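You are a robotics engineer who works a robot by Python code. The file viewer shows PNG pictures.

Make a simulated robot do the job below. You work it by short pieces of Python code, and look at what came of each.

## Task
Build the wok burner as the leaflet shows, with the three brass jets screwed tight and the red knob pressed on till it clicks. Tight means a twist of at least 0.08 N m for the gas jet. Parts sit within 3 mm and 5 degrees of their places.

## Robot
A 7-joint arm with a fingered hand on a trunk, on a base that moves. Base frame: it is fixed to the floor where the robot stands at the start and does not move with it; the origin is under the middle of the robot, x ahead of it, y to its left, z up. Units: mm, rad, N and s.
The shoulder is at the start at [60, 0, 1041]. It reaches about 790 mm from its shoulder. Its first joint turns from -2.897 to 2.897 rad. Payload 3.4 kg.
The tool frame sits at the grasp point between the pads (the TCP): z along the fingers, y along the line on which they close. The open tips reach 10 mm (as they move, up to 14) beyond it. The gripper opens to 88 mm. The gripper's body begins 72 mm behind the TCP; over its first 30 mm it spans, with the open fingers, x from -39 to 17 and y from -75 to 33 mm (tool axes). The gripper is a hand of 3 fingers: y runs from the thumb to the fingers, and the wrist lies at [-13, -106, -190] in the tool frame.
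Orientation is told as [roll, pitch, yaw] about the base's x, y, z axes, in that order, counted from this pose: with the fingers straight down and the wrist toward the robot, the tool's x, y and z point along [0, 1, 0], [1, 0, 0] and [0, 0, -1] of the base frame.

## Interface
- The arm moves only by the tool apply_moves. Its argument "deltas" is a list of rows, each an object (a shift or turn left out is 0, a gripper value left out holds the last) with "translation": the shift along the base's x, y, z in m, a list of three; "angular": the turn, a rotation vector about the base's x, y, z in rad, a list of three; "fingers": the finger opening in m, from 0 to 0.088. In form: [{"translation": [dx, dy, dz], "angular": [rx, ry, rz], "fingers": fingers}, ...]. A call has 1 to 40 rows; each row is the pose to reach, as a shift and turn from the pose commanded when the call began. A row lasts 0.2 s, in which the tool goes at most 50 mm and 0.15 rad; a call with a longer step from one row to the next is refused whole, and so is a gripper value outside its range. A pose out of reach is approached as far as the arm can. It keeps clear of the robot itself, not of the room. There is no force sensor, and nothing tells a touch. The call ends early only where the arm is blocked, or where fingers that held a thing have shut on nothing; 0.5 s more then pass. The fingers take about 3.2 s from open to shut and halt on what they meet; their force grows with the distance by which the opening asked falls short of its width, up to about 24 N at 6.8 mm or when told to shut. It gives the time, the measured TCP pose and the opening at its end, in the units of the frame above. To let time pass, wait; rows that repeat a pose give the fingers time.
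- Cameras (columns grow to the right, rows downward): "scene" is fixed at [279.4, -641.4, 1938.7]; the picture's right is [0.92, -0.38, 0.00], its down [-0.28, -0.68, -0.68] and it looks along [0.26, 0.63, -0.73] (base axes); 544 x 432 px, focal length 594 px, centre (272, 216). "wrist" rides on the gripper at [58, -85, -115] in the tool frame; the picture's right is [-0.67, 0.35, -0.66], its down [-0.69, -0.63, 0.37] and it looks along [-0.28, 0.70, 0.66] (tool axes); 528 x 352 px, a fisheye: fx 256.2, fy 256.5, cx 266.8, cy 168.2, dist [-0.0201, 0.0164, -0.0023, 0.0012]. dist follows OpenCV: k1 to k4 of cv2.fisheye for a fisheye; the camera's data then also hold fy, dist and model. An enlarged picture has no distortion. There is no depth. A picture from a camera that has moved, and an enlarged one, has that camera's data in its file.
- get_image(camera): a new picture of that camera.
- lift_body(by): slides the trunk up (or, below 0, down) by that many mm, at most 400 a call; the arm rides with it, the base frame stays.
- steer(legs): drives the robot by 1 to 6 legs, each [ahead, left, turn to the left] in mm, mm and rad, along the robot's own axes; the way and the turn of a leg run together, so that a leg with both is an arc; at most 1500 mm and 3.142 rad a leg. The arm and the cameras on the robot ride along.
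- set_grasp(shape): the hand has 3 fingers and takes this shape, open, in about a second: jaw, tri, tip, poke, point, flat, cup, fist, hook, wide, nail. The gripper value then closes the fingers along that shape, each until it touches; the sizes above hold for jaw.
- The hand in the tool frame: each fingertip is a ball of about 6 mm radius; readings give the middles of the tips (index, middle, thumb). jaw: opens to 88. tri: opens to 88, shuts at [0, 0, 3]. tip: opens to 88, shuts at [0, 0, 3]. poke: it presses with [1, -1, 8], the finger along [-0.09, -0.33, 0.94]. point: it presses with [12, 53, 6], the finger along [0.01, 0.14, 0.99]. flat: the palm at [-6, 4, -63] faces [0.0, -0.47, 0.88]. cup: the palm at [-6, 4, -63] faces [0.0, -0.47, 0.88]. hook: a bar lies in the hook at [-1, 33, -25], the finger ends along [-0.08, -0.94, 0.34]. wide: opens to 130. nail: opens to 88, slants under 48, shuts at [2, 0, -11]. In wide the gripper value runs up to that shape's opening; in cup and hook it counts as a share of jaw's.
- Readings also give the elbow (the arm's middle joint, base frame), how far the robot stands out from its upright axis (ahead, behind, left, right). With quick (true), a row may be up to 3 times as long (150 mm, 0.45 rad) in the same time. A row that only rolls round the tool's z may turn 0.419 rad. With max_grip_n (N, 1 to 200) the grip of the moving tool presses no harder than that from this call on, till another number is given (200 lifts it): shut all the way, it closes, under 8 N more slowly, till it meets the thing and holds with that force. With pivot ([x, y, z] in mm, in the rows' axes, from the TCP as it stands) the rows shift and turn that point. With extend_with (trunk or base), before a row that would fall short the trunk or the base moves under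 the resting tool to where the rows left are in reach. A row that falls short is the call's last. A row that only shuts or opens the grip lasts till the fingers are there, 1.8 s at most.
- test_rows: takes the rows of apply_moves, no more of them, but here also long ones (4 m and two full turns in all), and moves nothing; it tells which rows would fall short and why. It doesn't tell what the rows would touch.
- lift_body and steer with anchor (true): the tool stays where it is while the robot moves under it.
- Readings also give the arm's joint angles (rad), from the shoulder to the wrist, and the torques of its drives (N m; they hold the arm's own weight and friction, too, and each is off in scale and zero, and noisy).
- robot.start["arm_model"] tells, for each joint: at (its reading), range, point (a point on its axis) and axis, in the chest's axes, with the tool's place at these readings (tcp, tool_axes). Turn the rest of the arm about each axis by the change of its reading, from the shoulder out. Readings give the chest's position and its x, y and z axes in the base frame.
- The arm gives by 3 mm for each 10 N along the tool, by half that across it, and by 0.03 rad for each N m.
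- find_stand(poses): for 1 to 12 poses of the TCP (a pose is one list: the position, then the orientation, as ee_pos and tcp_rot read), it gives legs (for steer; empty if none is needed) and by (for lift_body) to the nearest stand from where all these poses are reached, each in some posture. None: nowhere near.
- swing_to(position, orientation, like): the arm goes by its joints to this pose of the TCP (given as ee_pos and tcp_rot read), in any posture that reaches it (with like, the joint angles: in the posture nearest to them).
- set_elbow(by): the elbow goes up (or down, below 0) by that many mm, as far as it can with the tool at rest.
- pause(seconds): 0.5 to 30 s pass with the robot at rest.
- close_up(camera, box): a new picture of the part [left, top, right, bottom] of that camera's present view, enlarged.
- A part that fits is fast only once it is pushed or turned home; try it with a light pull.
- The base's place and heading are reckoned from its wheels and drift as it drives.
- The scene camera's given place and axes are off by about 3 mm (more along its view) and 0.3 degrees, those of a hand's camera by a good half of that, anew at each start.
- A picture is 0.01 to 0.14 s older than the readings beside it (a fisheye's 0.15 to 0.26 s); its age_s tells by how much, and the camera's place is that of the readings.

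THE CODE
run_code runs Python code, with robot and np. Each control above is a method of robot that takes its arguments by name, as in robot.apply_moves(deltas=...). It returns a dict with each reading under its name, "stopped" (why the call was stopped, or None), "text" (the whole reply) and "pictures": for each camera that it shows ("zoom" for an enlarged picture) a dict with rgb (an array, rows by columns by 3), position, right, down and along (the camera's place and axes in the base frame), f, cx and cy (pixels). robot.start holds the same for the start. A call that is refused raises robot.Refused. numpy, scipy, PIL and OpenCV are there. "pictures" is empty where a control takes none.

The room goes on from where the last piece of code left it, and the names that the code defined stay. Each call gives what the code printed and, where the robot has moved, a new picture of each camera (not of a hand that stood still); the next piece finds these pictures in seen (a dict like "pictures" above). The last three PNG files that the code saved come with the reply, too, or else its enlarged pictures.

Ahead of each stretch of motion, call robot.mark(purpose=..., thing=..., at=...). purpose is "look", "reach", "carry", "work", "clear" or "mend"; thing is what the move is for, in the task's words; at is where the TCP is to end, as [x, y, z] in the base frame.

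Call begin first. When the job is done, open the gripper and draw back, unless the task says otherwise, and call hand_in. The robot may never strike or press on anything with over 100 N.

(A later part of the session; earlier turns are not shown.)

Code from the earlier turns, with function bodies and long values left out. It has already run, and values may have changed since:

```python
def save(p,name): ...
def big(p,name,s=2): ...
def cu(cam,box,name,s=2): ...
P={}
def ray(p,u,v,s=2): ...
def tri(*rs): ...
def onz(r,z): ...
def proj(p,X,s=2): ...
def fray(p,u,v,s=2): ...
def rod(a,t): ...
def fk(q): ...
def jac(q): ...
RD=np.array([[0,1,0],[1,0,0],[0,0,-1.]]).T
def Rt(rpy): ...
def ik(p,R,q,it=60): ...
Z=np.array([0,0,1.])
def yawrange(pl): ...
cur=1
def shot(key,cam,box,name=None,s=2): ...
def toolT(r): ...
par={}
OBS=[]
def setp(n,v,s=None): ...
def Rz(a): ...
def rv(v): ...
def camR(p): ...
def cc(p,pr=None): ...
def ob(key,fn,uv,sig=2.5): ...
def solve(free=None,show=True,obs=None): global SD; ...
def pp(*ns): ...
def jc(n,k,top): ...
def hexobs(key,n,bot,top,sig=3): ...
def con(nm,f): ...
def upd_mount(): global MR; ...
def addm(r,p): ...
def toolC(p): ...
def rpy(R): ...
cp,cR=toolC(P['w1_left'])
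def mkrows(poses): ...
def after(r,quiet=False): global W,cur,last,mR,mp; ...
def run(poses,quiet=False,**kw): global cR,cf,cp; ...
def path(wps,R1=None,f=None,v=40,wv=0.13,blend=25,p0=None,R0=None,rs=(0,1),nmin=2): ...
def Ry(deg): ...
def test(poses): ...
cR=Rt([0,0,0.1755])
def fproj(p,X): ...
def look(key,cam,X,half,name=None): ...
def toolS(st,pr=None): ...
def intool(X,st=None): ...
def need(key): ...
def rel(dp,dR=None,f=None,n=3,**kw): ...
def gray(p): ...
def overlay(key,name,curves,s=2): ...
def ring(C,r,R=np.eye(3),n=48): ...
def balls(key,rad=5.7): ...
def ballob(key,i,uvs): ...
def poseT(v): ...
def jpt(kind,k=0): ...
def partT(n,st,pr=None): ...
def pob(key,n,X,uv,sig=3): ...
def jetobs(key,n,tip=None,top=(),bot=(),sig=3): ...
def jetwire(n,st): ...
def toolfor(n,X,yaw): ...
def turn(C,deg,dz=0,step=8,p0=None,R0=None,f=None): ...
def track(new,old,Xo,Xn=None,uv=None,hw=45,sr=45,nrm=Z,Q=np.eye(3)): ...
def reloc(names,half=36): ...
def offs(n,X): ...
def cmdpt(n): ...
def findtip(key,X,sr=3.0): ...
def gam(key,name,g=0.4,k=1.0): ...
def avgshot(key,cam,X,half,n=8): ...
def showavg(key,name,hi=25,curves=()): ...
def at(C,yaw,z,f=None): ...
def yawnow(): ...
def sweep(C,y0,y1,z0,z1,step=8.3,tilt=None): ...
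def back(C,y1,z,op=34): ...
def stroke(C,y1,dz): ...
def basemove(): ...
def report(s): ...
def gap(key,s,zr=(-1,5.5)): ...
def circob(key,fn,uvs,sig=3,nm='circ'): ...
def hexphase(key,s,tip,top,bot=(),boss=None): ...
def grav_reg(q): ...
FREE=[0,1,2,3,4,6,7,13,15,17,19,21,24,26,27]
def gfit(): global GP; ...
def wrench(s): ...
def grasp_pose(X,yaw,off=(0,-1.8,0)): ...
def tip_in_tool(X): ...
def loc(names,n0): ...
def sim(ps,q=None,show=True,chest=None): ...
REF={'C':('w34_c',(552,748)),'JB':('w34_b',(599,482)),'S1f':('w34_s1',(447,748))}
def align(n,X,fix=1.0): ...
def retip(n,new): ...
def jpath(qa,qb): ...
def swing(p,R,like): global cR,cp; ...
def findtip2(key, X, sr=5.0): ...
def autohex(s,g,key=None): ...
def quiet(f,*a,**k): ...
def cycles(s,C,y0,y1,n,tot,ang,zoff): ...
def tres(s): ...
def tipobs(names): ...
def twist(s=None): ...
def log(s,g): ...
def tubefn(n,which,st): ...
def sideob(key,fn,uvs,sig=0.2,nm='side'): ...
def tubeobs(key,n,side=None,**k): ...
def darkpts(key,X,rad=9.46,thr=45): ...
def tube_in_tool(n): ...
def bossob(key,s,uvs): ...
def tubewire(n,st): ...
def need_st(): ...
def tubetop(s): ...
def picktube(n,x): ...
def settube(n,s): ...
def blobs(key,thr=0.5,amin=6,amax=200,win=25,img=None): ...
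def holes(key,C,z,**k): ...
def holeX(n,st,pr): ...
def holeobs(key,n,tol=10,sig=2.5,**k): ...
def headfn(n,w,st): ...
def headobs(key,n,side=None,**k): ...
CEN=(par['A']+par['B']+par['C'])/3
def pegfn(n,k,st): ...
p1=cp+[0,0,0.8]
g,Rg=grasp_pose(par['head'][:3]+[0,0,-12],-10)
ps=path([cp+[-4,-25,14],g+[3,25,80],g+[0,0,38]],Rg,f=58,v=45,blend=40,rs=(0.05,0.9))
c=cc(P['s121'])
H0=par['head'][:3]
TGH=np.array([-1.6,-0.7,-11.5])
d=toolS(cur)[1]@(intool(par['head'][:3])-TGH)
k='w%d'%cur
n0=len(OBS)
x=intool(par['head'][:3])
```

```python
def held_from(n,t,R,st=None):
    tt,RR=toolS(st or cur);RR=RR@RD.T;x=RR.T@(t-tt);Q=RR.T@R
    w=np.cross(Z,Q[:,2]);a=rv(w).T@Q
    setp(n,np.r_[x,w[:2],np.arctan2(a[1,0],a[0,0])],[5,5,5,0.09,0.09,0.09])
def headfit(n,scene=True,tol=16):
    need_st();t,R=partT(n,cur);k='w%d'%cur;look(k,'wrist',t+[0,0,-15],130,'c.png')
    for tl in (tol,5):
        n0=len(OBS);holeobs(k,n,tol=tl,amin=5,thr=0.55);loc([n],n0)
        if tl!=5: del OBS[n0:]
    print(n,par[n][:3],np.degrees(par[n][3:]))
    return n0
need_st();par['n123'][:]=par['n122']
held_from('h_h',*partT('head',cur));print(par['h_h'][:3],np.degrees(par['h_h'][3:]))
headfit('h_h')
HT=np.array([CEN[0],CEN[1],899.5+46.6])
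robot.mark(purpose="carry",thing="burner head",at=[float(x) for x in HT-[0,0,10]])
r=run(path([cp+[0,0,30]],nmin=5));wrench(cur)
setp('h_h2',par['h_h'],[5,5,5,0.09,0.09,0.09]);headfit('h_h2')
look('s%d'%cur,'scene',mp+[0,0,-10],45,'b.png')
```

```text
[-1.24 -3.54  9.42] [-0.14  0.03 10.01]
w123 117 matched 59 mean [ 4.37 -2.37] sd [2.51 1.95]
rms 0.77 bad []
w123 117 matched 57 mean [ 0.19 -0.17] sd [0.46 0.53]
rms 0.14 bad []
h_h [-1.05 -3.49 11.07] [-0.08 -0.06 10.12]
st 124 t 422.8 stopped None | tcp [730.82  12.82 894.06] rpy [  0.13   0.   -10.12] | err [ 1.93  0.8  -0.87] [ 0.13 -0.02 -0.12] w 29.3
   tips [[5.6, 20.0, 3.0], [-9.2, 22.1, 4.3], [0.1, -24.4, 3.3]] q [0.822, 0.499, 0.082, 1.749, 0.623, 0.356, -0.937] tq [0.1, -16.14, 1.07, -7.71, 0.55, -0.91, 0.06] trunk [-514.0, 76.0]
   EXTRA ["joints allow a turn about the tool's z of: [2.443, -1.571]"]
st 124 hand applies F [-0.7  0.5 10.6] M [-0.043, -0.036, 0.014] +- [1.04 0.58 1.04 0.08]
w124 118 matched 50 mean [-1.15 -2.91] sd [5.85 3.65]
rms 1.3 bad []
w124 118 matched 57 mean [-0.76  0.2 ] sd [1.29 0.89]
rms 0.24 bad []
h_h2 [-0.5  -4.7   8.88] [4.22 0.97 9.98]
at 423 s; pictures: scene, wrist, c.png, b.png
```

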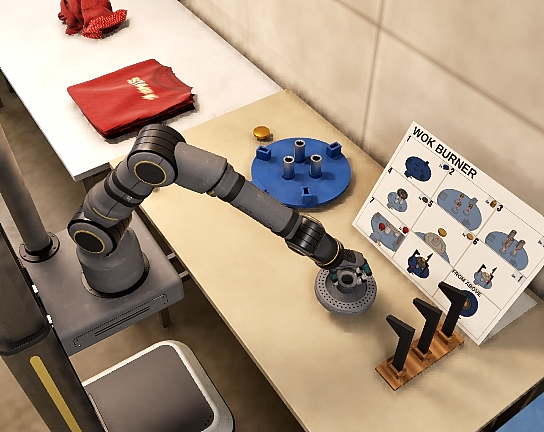

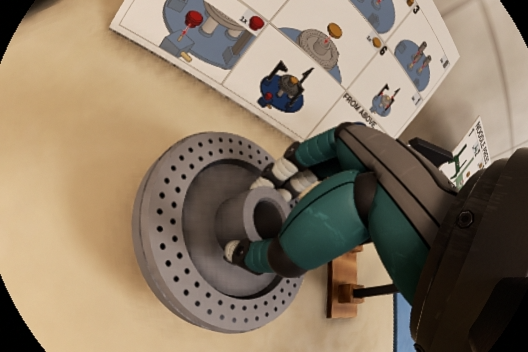

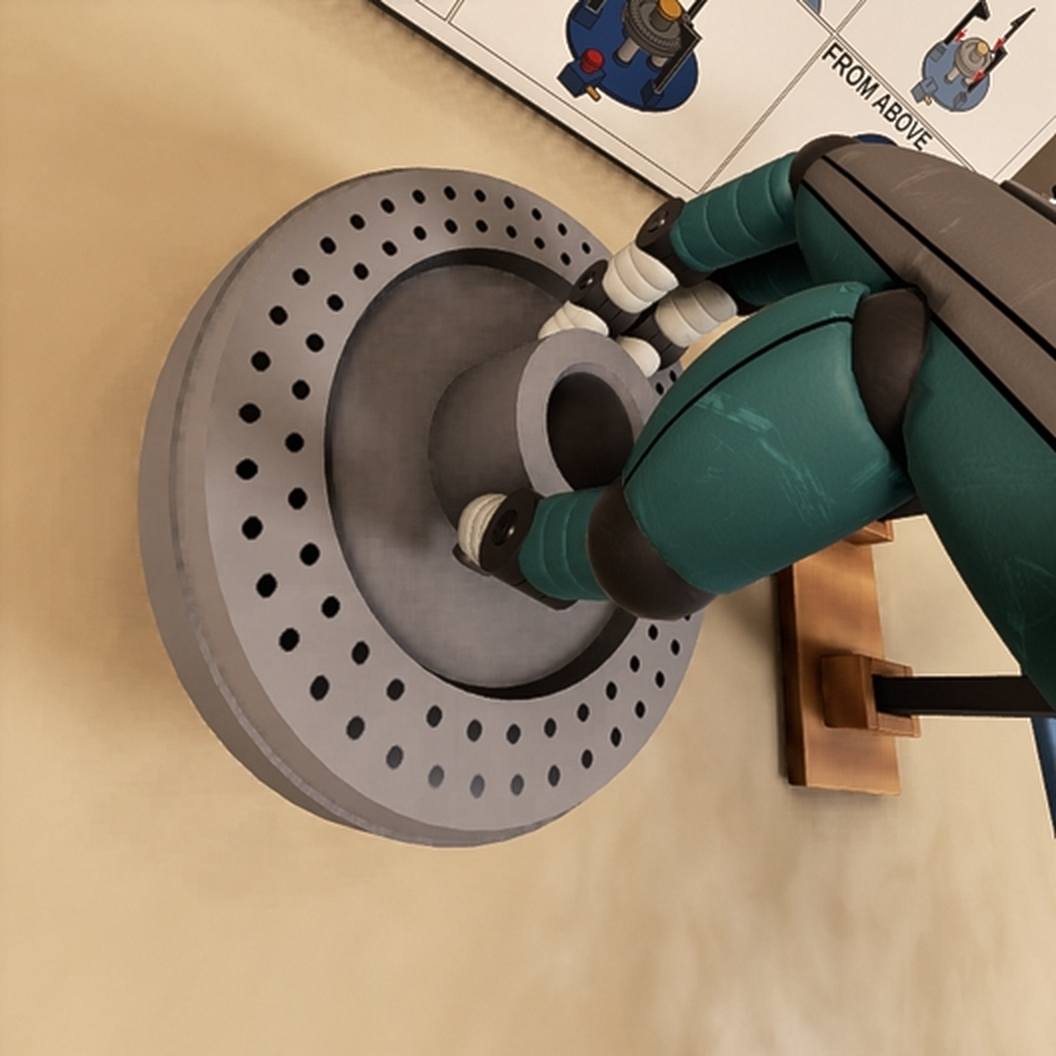

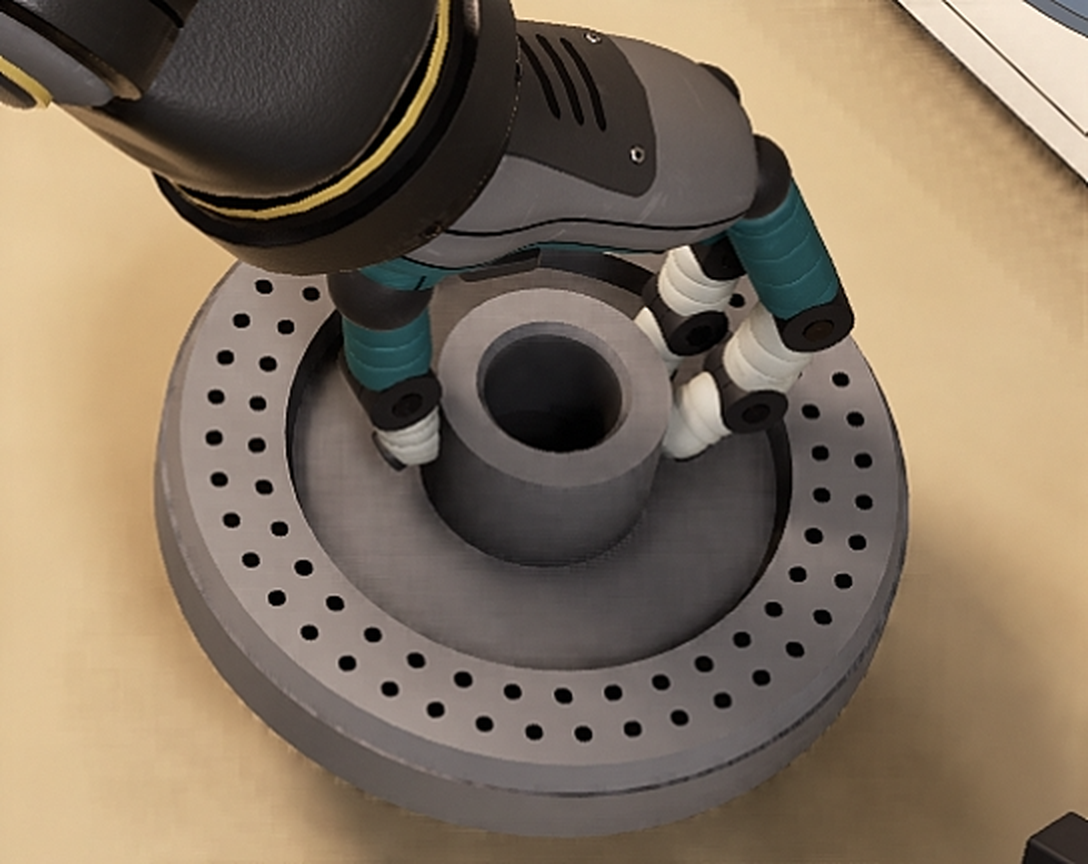

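```python
setp('h_h3',par['h_h2'],[5,5,5,0.09,0.09,0.09]);headfit('h_h3')
print(robot.get_image(camera='wrist')['text'][:300])
```

```text
w124 118 matched 60 mean [-0.39  0.24] sd [1.55 1.49]
rms 0.59 bad []
w124 118 matched 57 mean [0.14 0.  ] sd [0.36 0.85]
rms 0.23 bad []
h_h3 [-0.55 -4.68  8.92] [4.23 1.03 9.94]
taken
at 423 s; pictures: c.png
```

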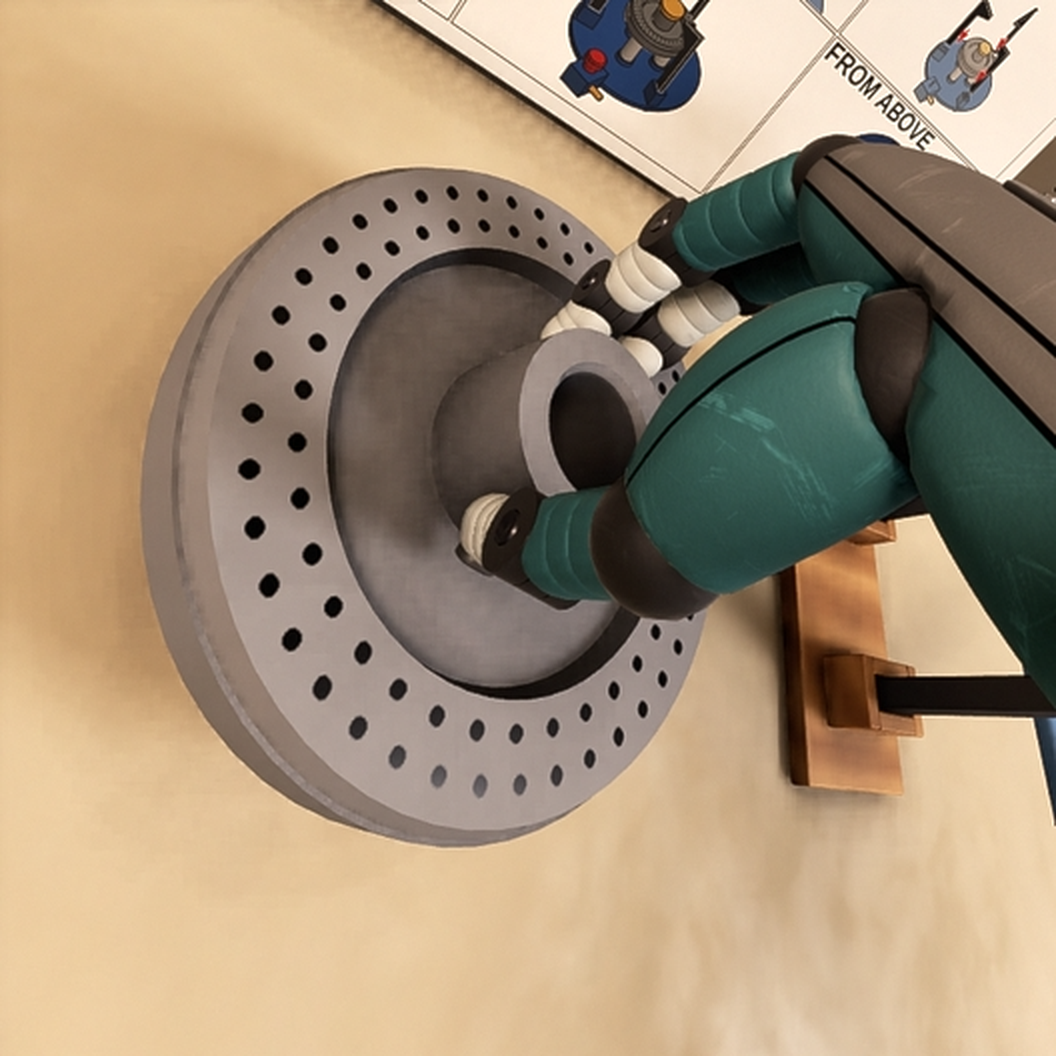

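```python
AH=71.3-57.45
g,Rg=toolfor('h_h3',[CEN[0]-0.1,CEN[1]-0.2,968],AH-np.degrees(par['h_h3'][5]))
g=g-np.array([1.2,0.5,0])
ps=path([cp+[0,5,85],g+[-10,-60,15],g+[0,0,13],g],Rg,v=32,blend=60,rs=(0.1,0.8))
print(len(ps),[p[0].round(0).tolist() for p in ps])
r=run(ps);wrench(cur)
setp('h_h4',par['h_h3'],[5,5,5,0.09,0.09,0.09]);headfit('h_h4')
offs('h_h4',HT)
look('s%d'%cur,'scene',mp+[0,0,-35],50,'b.png')
```

```text
18 [[729.0, 13.0, 907.0], [729.0, 14.0, 931.0], [730.0, 22.0, 960.0], [735.0, 46.0, 976.0], [741.0, 75.0, 979.0], [747.0, 105.0, 978.0], [754.0, 134.0, 978.0], [760.0, 164.0, 977.0], [766.0, 193.0, 977.0], [772.0, 223.0, 976.0], [778.0, 252.0, 976.0], [785.0, 282.0, 975.0], [791.0, 311.0, 975.0], [797.0, 341.0, 974.0], [803.0, 371.0, 974.0], [808.0, 400.0, 973.0], [812.0, 424.0, 969.0], [813.0, 427.0, 959.0]]
st 125 t 427.6 stopped None | tcp [816.12 427.11 957.66] rpy [-4.09 -0.82  4.04] | err [ 3.51 -0.1  -1.11] [0.13 0.21 0.1 ] w 29.0
   tips [[5.6, 20.0, 3.0], [-9.2, 22.1, 4.3], [1.1, -25.3, 2.5]] q [-0.344, 0.571, -0.197, 1.422, -0.271, 0.555, 0.482] tq [-0.05, -17.63, -1.39, -8.59, -0.37, -1.45, 0.05] trunk [-514.0, 76.0]
   EXTRA ["joints allow a turn about the tool's z of: [1.222, -1.396]"]
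st 125 hand applies F [-0.8 -0.3  9.9] M [0.049, -0.028, 0.013] +- [1.06 0.47 0.78 0.08]
w125 106 matched 45 mean [ 0.18 -6.33] sd [7.19 4.65]
rms 0.51 bad []
w125 106 matched 57 mean [ 0.45 -0.07] sd [0.6  0.24]
rms 0.06 bad []
h_h4 [-0.63 -5.16  8.07] [7.85 1.06 8.85]
h_h4 offset [ 2.22 -1.36 19.97] lean [ 0.5  -3.74]
at 428 s; pictures: scene, wrist, c.png, b.png
```

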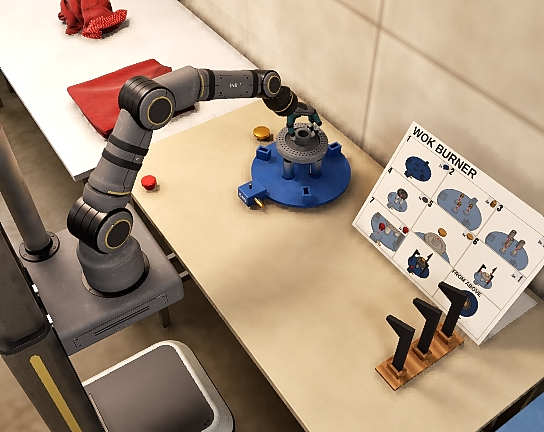

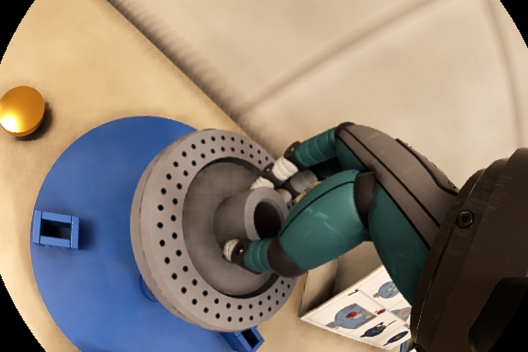

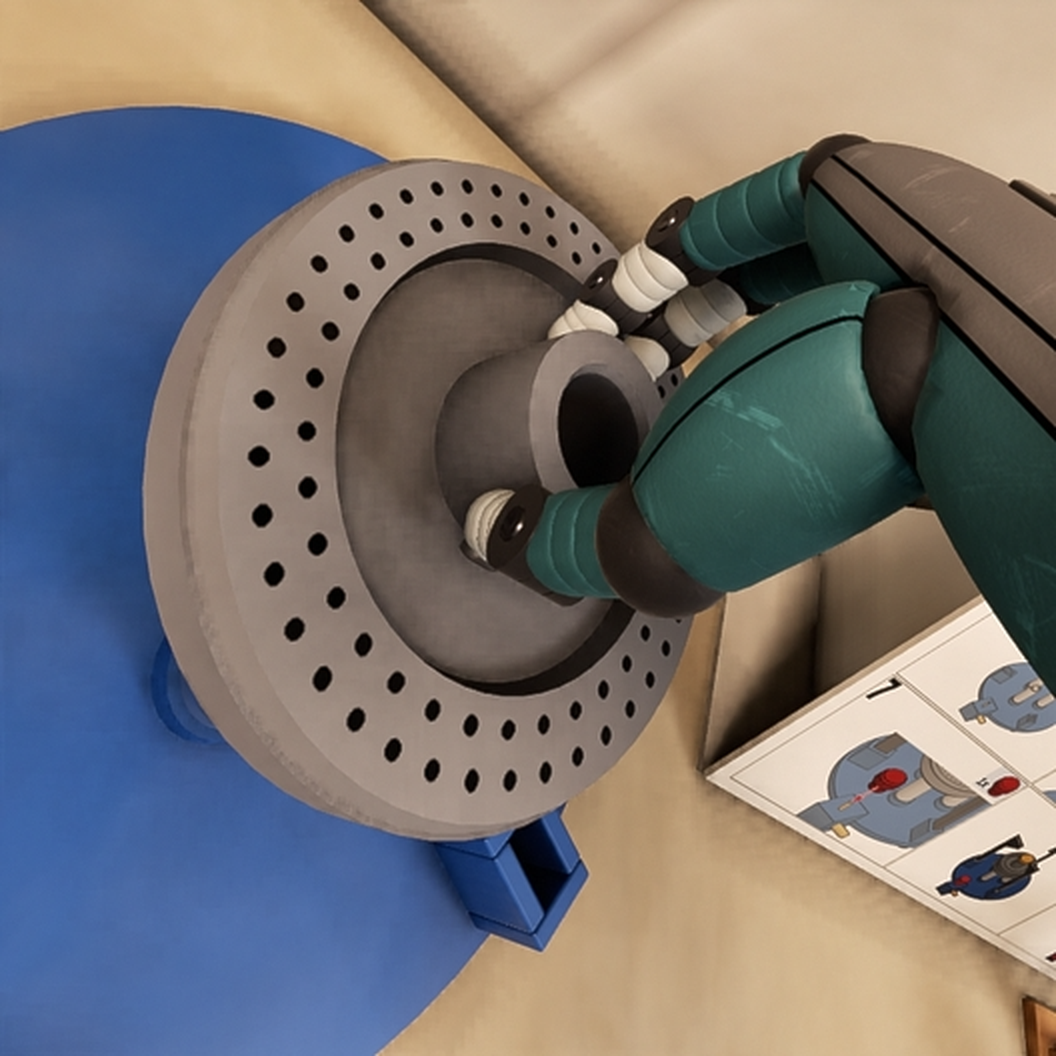

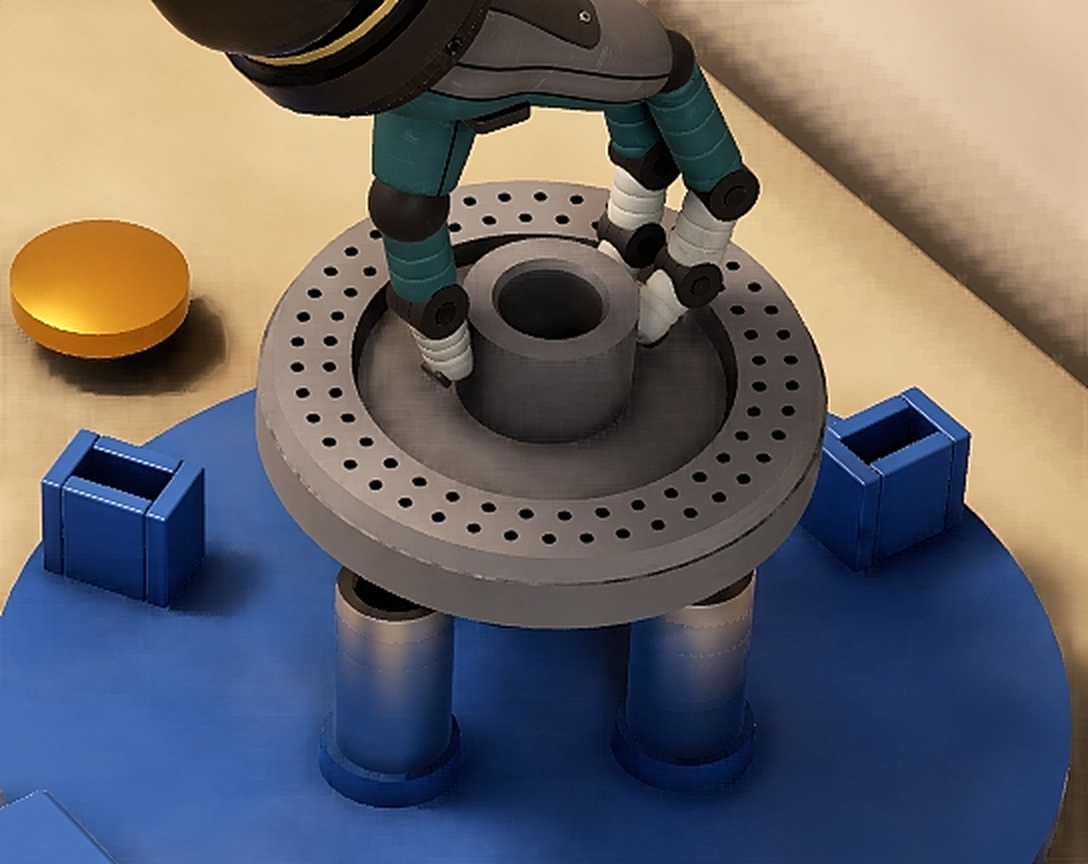

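```python
look('w125_s1','wrist',[742,511,865],40,'a.png')
look('w125_s3','wrist',[779,319,865],36,'b.png')
look('w125_cap','wrist',par['CAP'],36,'c.png')
print(list(REF))
```

```text
['C', 'JB', 'S1f', 'JA', 'S3f']
at 428 s; pictures: a.png, b.png, c.png
```

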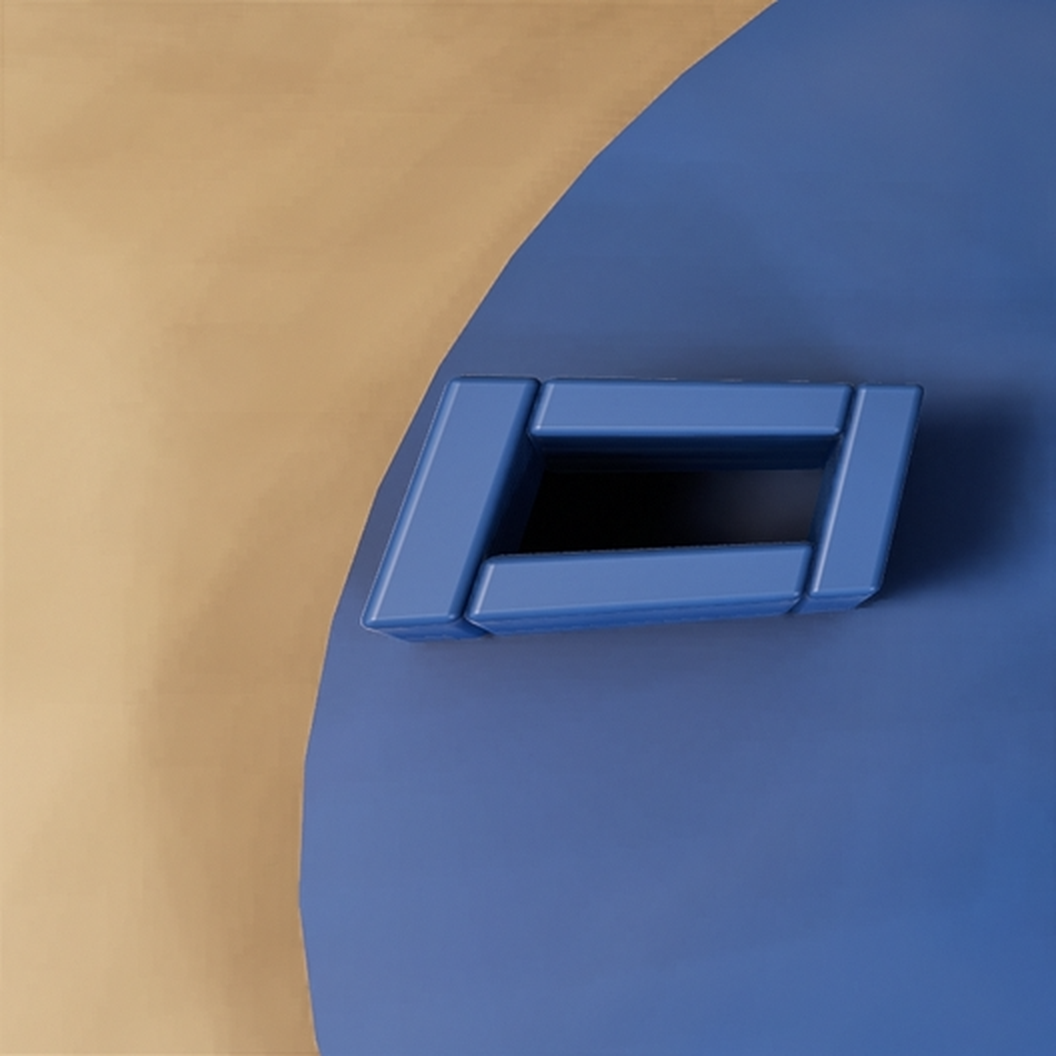

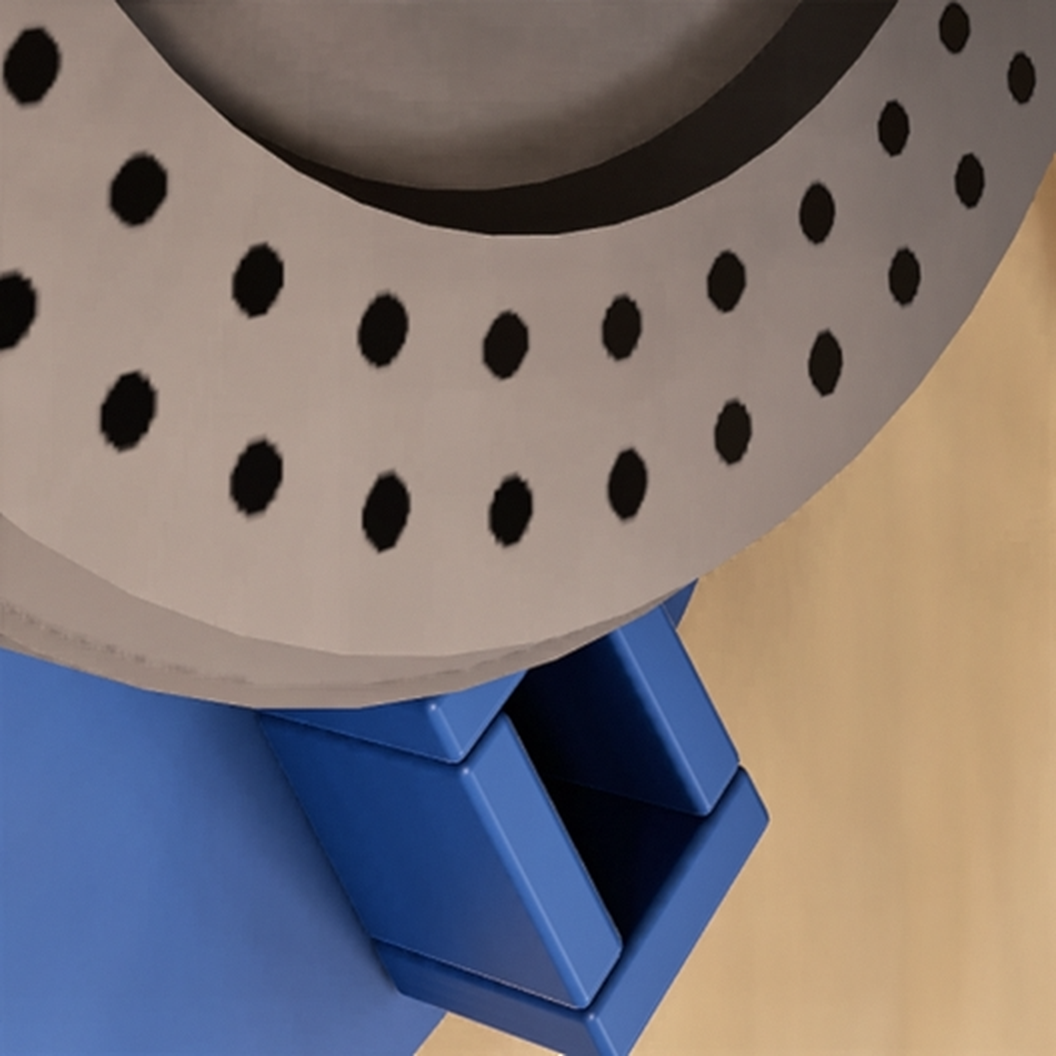

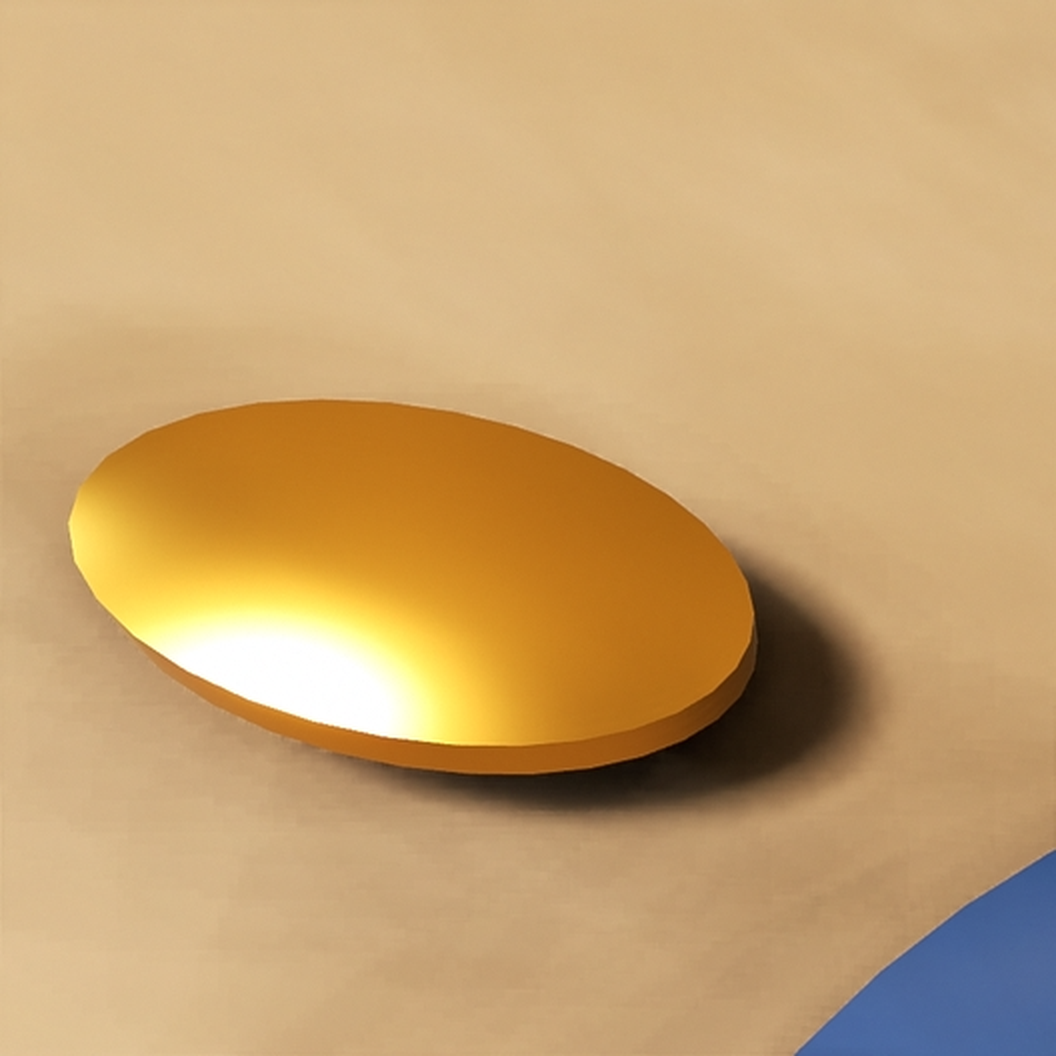

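```python
setp('sock',[111,18.5,11,12.5,5.2,871.5],4)
SA={'S1':131.3,'S2':11.3,'S3':-108.7}
def sockT(s,pr=None):
    pr=pr or par;d=pr['sock'];R=Rz(np.radians(SA[s]));return np.array([CEN[0],CEN[1],d[5]])+R[:,0]*d[0],R
def sockX(s,a,b,pr,z=0):
    t,R=sockT(s,pr);d=pr['sock']
    return t+R@[np.sign(a)*(d[1] if abs(a)==2 else d[3]),np.sign(b)*(d[2] if abs(b)==2 else d[4]),z]
def sockpts(key,s,L,sig=2.5):
    for (a,b),uv in L.items():
        f=(lambda a,b:lambda pr:sockX(s,a,b,pr,-0.3))(a,b);f.nm=s+str((a,b));ob(key,f,uv,sig)
def lineob(key,fn,uvs,sig=2.5,nm='line'):
    need(key);uvs=np.array(uvs,float)
    def f(pr,c):
        A,B=proj(c,np.array(fn(pr)));t=(B-A)/np.linalg.norm(B-A);e=uvs-A
        return (e[:,0]*t[1]-e[:,1]*t[0])/sig
    OBS.append((key,nm,f))
def socklines(key,s,L,sig=2.5):
    for (w,v),uvs in L.items():
        fn=(lambda w,v:lambda pr:[sockX(s,v,e,pr,-0.3) if w=='a' else sockX(s,e,v,pr,-0.3) for e in(-2,2)])(w,v)
        lineob(key,fn,uvs,sig,s+w+str(v))
def sockcurves(s): return [[sockX(s,a*k,b*k,par) for a,b in((1,1),(1,-1),(-1,-1),(-1,1),(1,1))] for k in(1,2)]
nS=len(OBS)
socklines('w125_s1','S1',{('b',-2):[(500,377),(700,380),(890,383)],('b',1):[(520,554),(650,548),(790,542)],('a',2):[(430,425),(400,510),(372,595)],('a',-2):[(915,430),(900,515),(885,575)],('a',1):[(535,400),(472,595)],('a',-1):[(850,405),(808,570)]})
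socklines('w125_s3','S3',{('b',2):[(680,635),(730,740)],('b',-1):[(520,735),(570,835),(615,925)],('a',2):[(750,852),(690,950),(640,1035)],('a',1):[(725,787),(607,980)],('a',-1):[(485,738)]})
sockpts('s125','S1',{(2,-2):(83,429),(2,2):(42,483),(-2,-2):(205,466),(-2,2):(166,521),(1,-1):(96,446),(-1,-1):(173,471),(-1,1):(154,500),(1,1):(73,475)})
sockpts('s125','S2',{(2,2):(917,386),(2,-2):(971,434),(-2,-2):(864,479),(1,1):(907,407),(1,-1):(936,431),(-1,-1):(870,461),(-1,1):(842,436)})
sockpts('s_base2','S3',{(2,-2):(551,742),(2,2):(633,740),(-2,-2):(539,658),(-2,2):(619,655),(-1,-1):(562,671),(-1,1):(602,670),(1,1):(610,725),(1,-1):(570,727)})
bossob('w125','B',[(151,685),(160,722),(190,740)])
holeobs('w125','h_h4',tol=5,amin=5,thr=0.55)
holeobs('s125','h_h4',tol=9,amin=3,thr=0.6)
loc(['sock','n125','h_h4'],nS);print(par['sock'],par['n125'],SD['n125'][:3])
def pegoffs(n):
    E=np.array([pegfn(n,k,cur)(par)[0]-(par[s]+[0,0,40]) for k,s in enumerate('ABC')]);t,R=partT(n,cur)
    print('pegs-tubes',E.round(2).tolist(),'mean',E.mean(0),'angle err',np.degrees(np.arctan2(R[1,0]-R[0,1],R[0,0]+R[1,1]))-AH,'lean',np.degrees(R[:2,2]));return E
pegoffs('h_h4');print(toolS(cur)[0]-cp)
```

```text
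w125 106 matched 57 mean [-0. -0.] sd [0.13 0.18]
s125 233 matched 67 mean [-6.04 -4.45] sd [1.01 1.65]
rms 0.68 bad [('w125', 'bossB', 4.8)]
[111.74  17.48  11.52  11.4    5.55 871.92] [-0.87  1.39  0.57  0.   -0.   -0.  ] [0.21 0.27 0.24]
pegs-tubes [[1.41, 3.43, 13.23], [0.51, 4.5, 10.69], [0.27, 3.25, 8.38]] mean [ 0.73  3.73 10.77] angle err -1.0188516949344741 lean [ 0.57 -3.76]
[ 2.61  1.23 -0.55]
at 428 s; pictures: none, as the robot has not moved
```

```python
OBS[:]=[o for o in OBS if not (o[0]=='w125' and o[1]=='bossB')]
loc(['sock','n125','h_h4'],nS);E=pegoffs('h_h4')
for nm,key,s,a,b in (('S1g','w125_s1','S1',1,-1),('S1h','w125_s1','S1',-1,1),('S3g','w125_s3','S3',1,-1)):
    setp(nm,sockX(s,a,b,par,-0.3),1);REF[nm]=(key,proj(cc(P[key]),par[nm]))
e=E.mean(0)
r=run(path([cp+[-e[0]+0.1,-e[1]+0.2,-3],cp+[-e[0]+0.1,-e[1]+0.2,-E[:,2].min()+1.5]],Rz(np.radians(1.0))@cR,nmin=4,blend=3));wrench(cur)
def headnow(n,prev,refs=('S1g','S1h','S3g')):
    setp(n,par[prev],[5,5,5,0.09,0.09,0.09]);n0=headfit(n);reloc(list(refs))
    k='s%d'%cur;look(k,'scene',mp+[0,0,-35],50,'b.png');holeobs(k,n,tol=9,amin=3,thr=0.6);loc([n,'n%d'%cur],n0)
    print('real-cmd',toolS(cur)[0]-cp);return pegoffs(n)
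E=headnow('h_h5','h_h4')
```

```text
rms 0.49 bad []
pegs-tubes [[1.36, 3.4, 13.23], [0.46, 4.46, 10.72], [0.22, 3.22, 8.4]] mean [ 0.68  3.69 10.78] angle err -1.0143598608437259 lean [ 0.58 -3.75]
st 126 t 428.7 stopped None | tcp [813.44 423.52 950.67] rpy [-4.07 -0.85  4.89] | err [ 1.41 -0.2  -1.2 ] [ 0.15  0.19 -0.05] w 28.9
   tips [[5.6, 20.0, 3.0], [-9.2, 22.1, 4.3], [1.1, -25.3, 2.5]] q [-0.333, 0.562, -0.19, 1.461, -0.271, 0.522, 0.464] tq [-0.06, -16.72, -1.46, -8.56, -0.39, -1.56, 0.05] trunk [-514.0, 76.0]
   EXTRA ["joints allow a turn about the tool's z of: [1.222, -1.571]"]
st 126 hand applies F [0.8 0.  8.8] M [0.028, -0.023, 0.012] +- [1.07 0.47 0.81 0.08]
w126 105 matched 59 mean [-0.34  0.09] sd [1.47 0.98]
rms 0.46 bad []
w126 105 matched 57 mean [ 0.18 -0.08] sd [0.35 0.23]
rms 0.06 bad []
h_h5 [-0.62 -5.21  8.04] [8.07 1.07 8.9 ]
[('S1g', [672.4, 472.7], 0.99), ('S1h', [657.4, 461.8], 0.98), ('S3g', [534.1, 921.9], 1.0)]
rms 0.47 bad []
s126 222 matched 67 mean [-1.21  2.58] sd [1.29 0.95]
rms 0.38 bad []
real-cmd [-0.12  0.46 -0.49]
pegs-tubes [[-2.43, -0.71, 6.22], [-2.63, -0.46, 3.69], [-2.51, -0.69, 1.41]] mean [-2.53 -0.62  3.77] angle err -0.17033868683669517 lean [ 0.61 -3.73]
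at 429 s; pictures: scene, wrist, c.png, b.png
```

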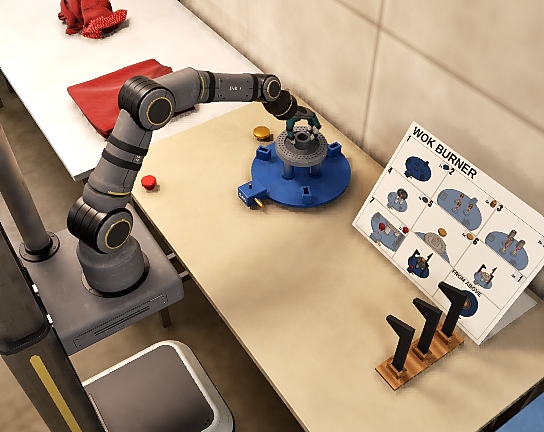

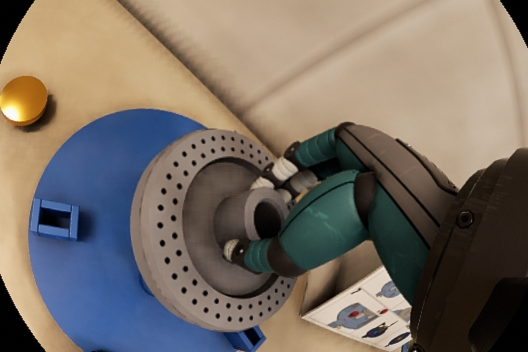

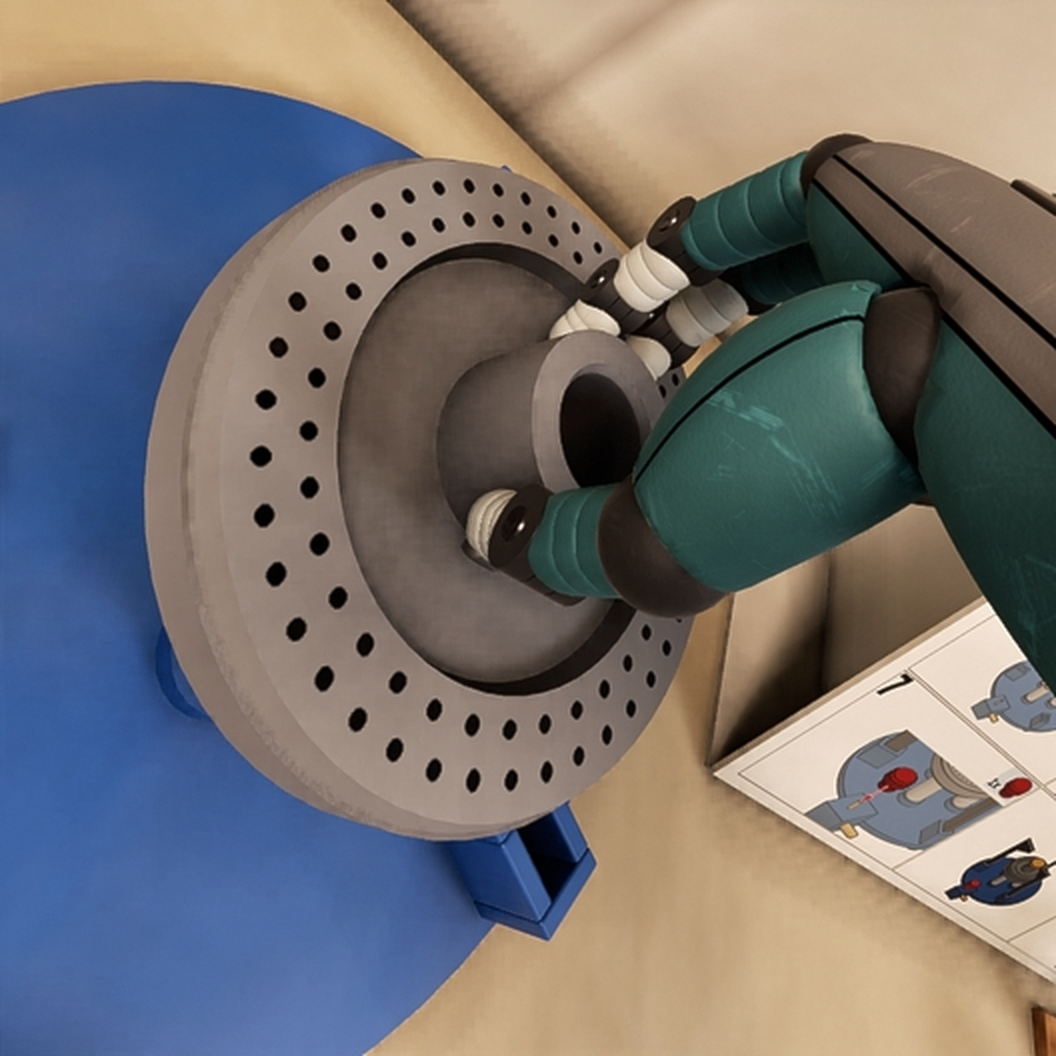

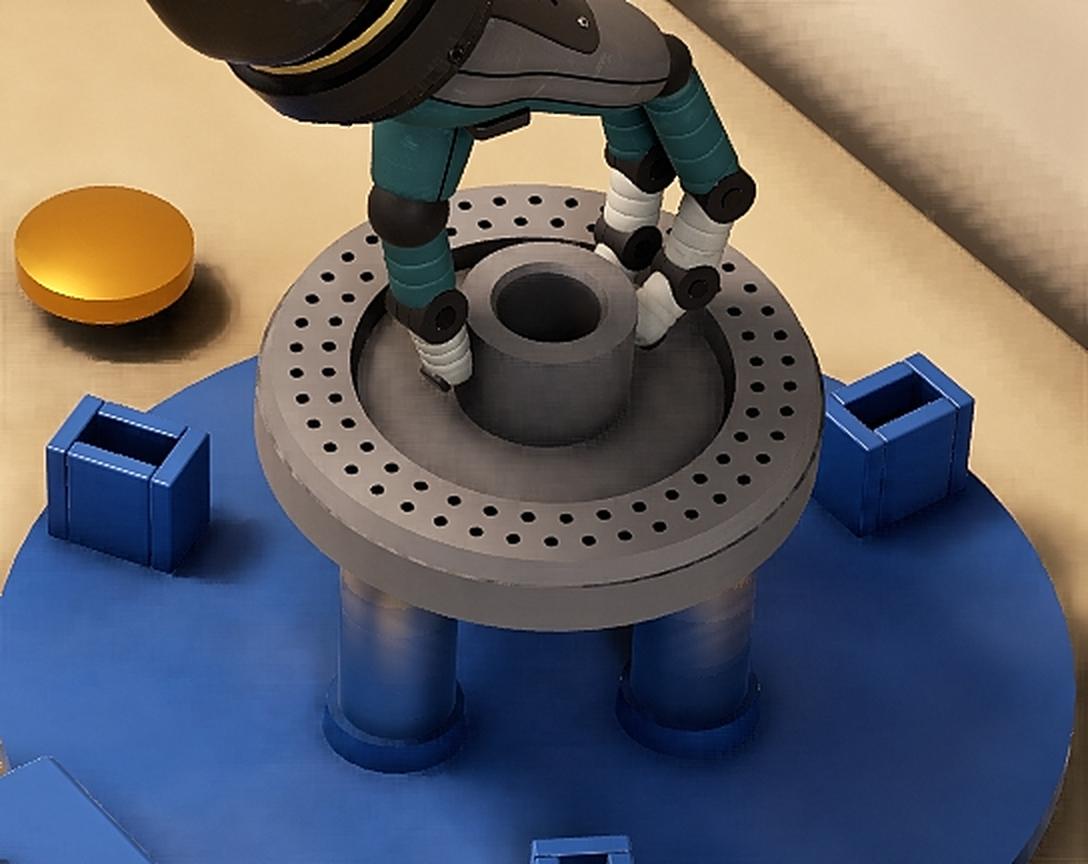

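```python
r=run([(cp+[1.7,0.45,-0.5],cR,None),(cp+[1.7,0.5,-2.5],cR,None),(cp+[1.7,0.6,-5.5],cR,None),(cp+[1.7,0.8,-8.5],cR,None)]);wrench(cur)
E=headnow('h_h6','h_h5')
```

```text
st 127 t 430.2 stopped None | tcp [813.1  424.87 941.96] rpy [-4.   -0.82  4.91] | err [-0.63  0.35 -1.42] [ 0.21  0.22 -0.03] w 28.9
   tips [[5.6, 20.0, 3.0], [-9.2, 22.1, 4.3], [1.1, -25.3, 2.5]] q [-0.339, 0.578, -0.195, 1.466, -0.274, 0.499, 0.475] tq [-0.85, -16.52, -1.74, -8.22, -0.42, -1.39, 0.11] trunk [-514.0, 76.0]
   EXTRA ["joints allow a turn about the tool's z of: [1.222, -1.571]"]
st 127 hand applies F [-0.   0.1  8.6] M [-0.019, -0.044, -0.095] +- [1.08 0.47 0.83 0.08]
w127 102 matched 58 mean [ 0.29 -0.25] sd [1.2  1.26]
rms 0.33 bad []
w127 102 matched 57 mean [ 0.09 -0.01] sd [0.21 0.2 ]
rms 0.06 bad []
h_h6 [-0.63 -5.32  7.96] [8.21 0.75 9.21]
[('S1g', [635.5, 469.4], 0.99), ('S1h', [620.1, 460.6], 0.99), ('S3g', [508.8, 970.2], 1.0)]
rms 0.29 bad []
s127 252 matched 67 mean [-2.11  0.38] sd [0.73 0.91]
rms 0.27 bad []
real-cmd [-0.92 -0.41 -0.46]
pegs-tubes [[-1.56, -0.53, -1.89], [-1.4, -0.65, -4.97], [-1.1, -0.39, -6.83]] mean [-1.36 -0.52 -4.56] angle err 0.2508210925605745 lean [ 0.23 -3.92]
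at 430 s; pictures: scene, wrist, c.png, b.png
```

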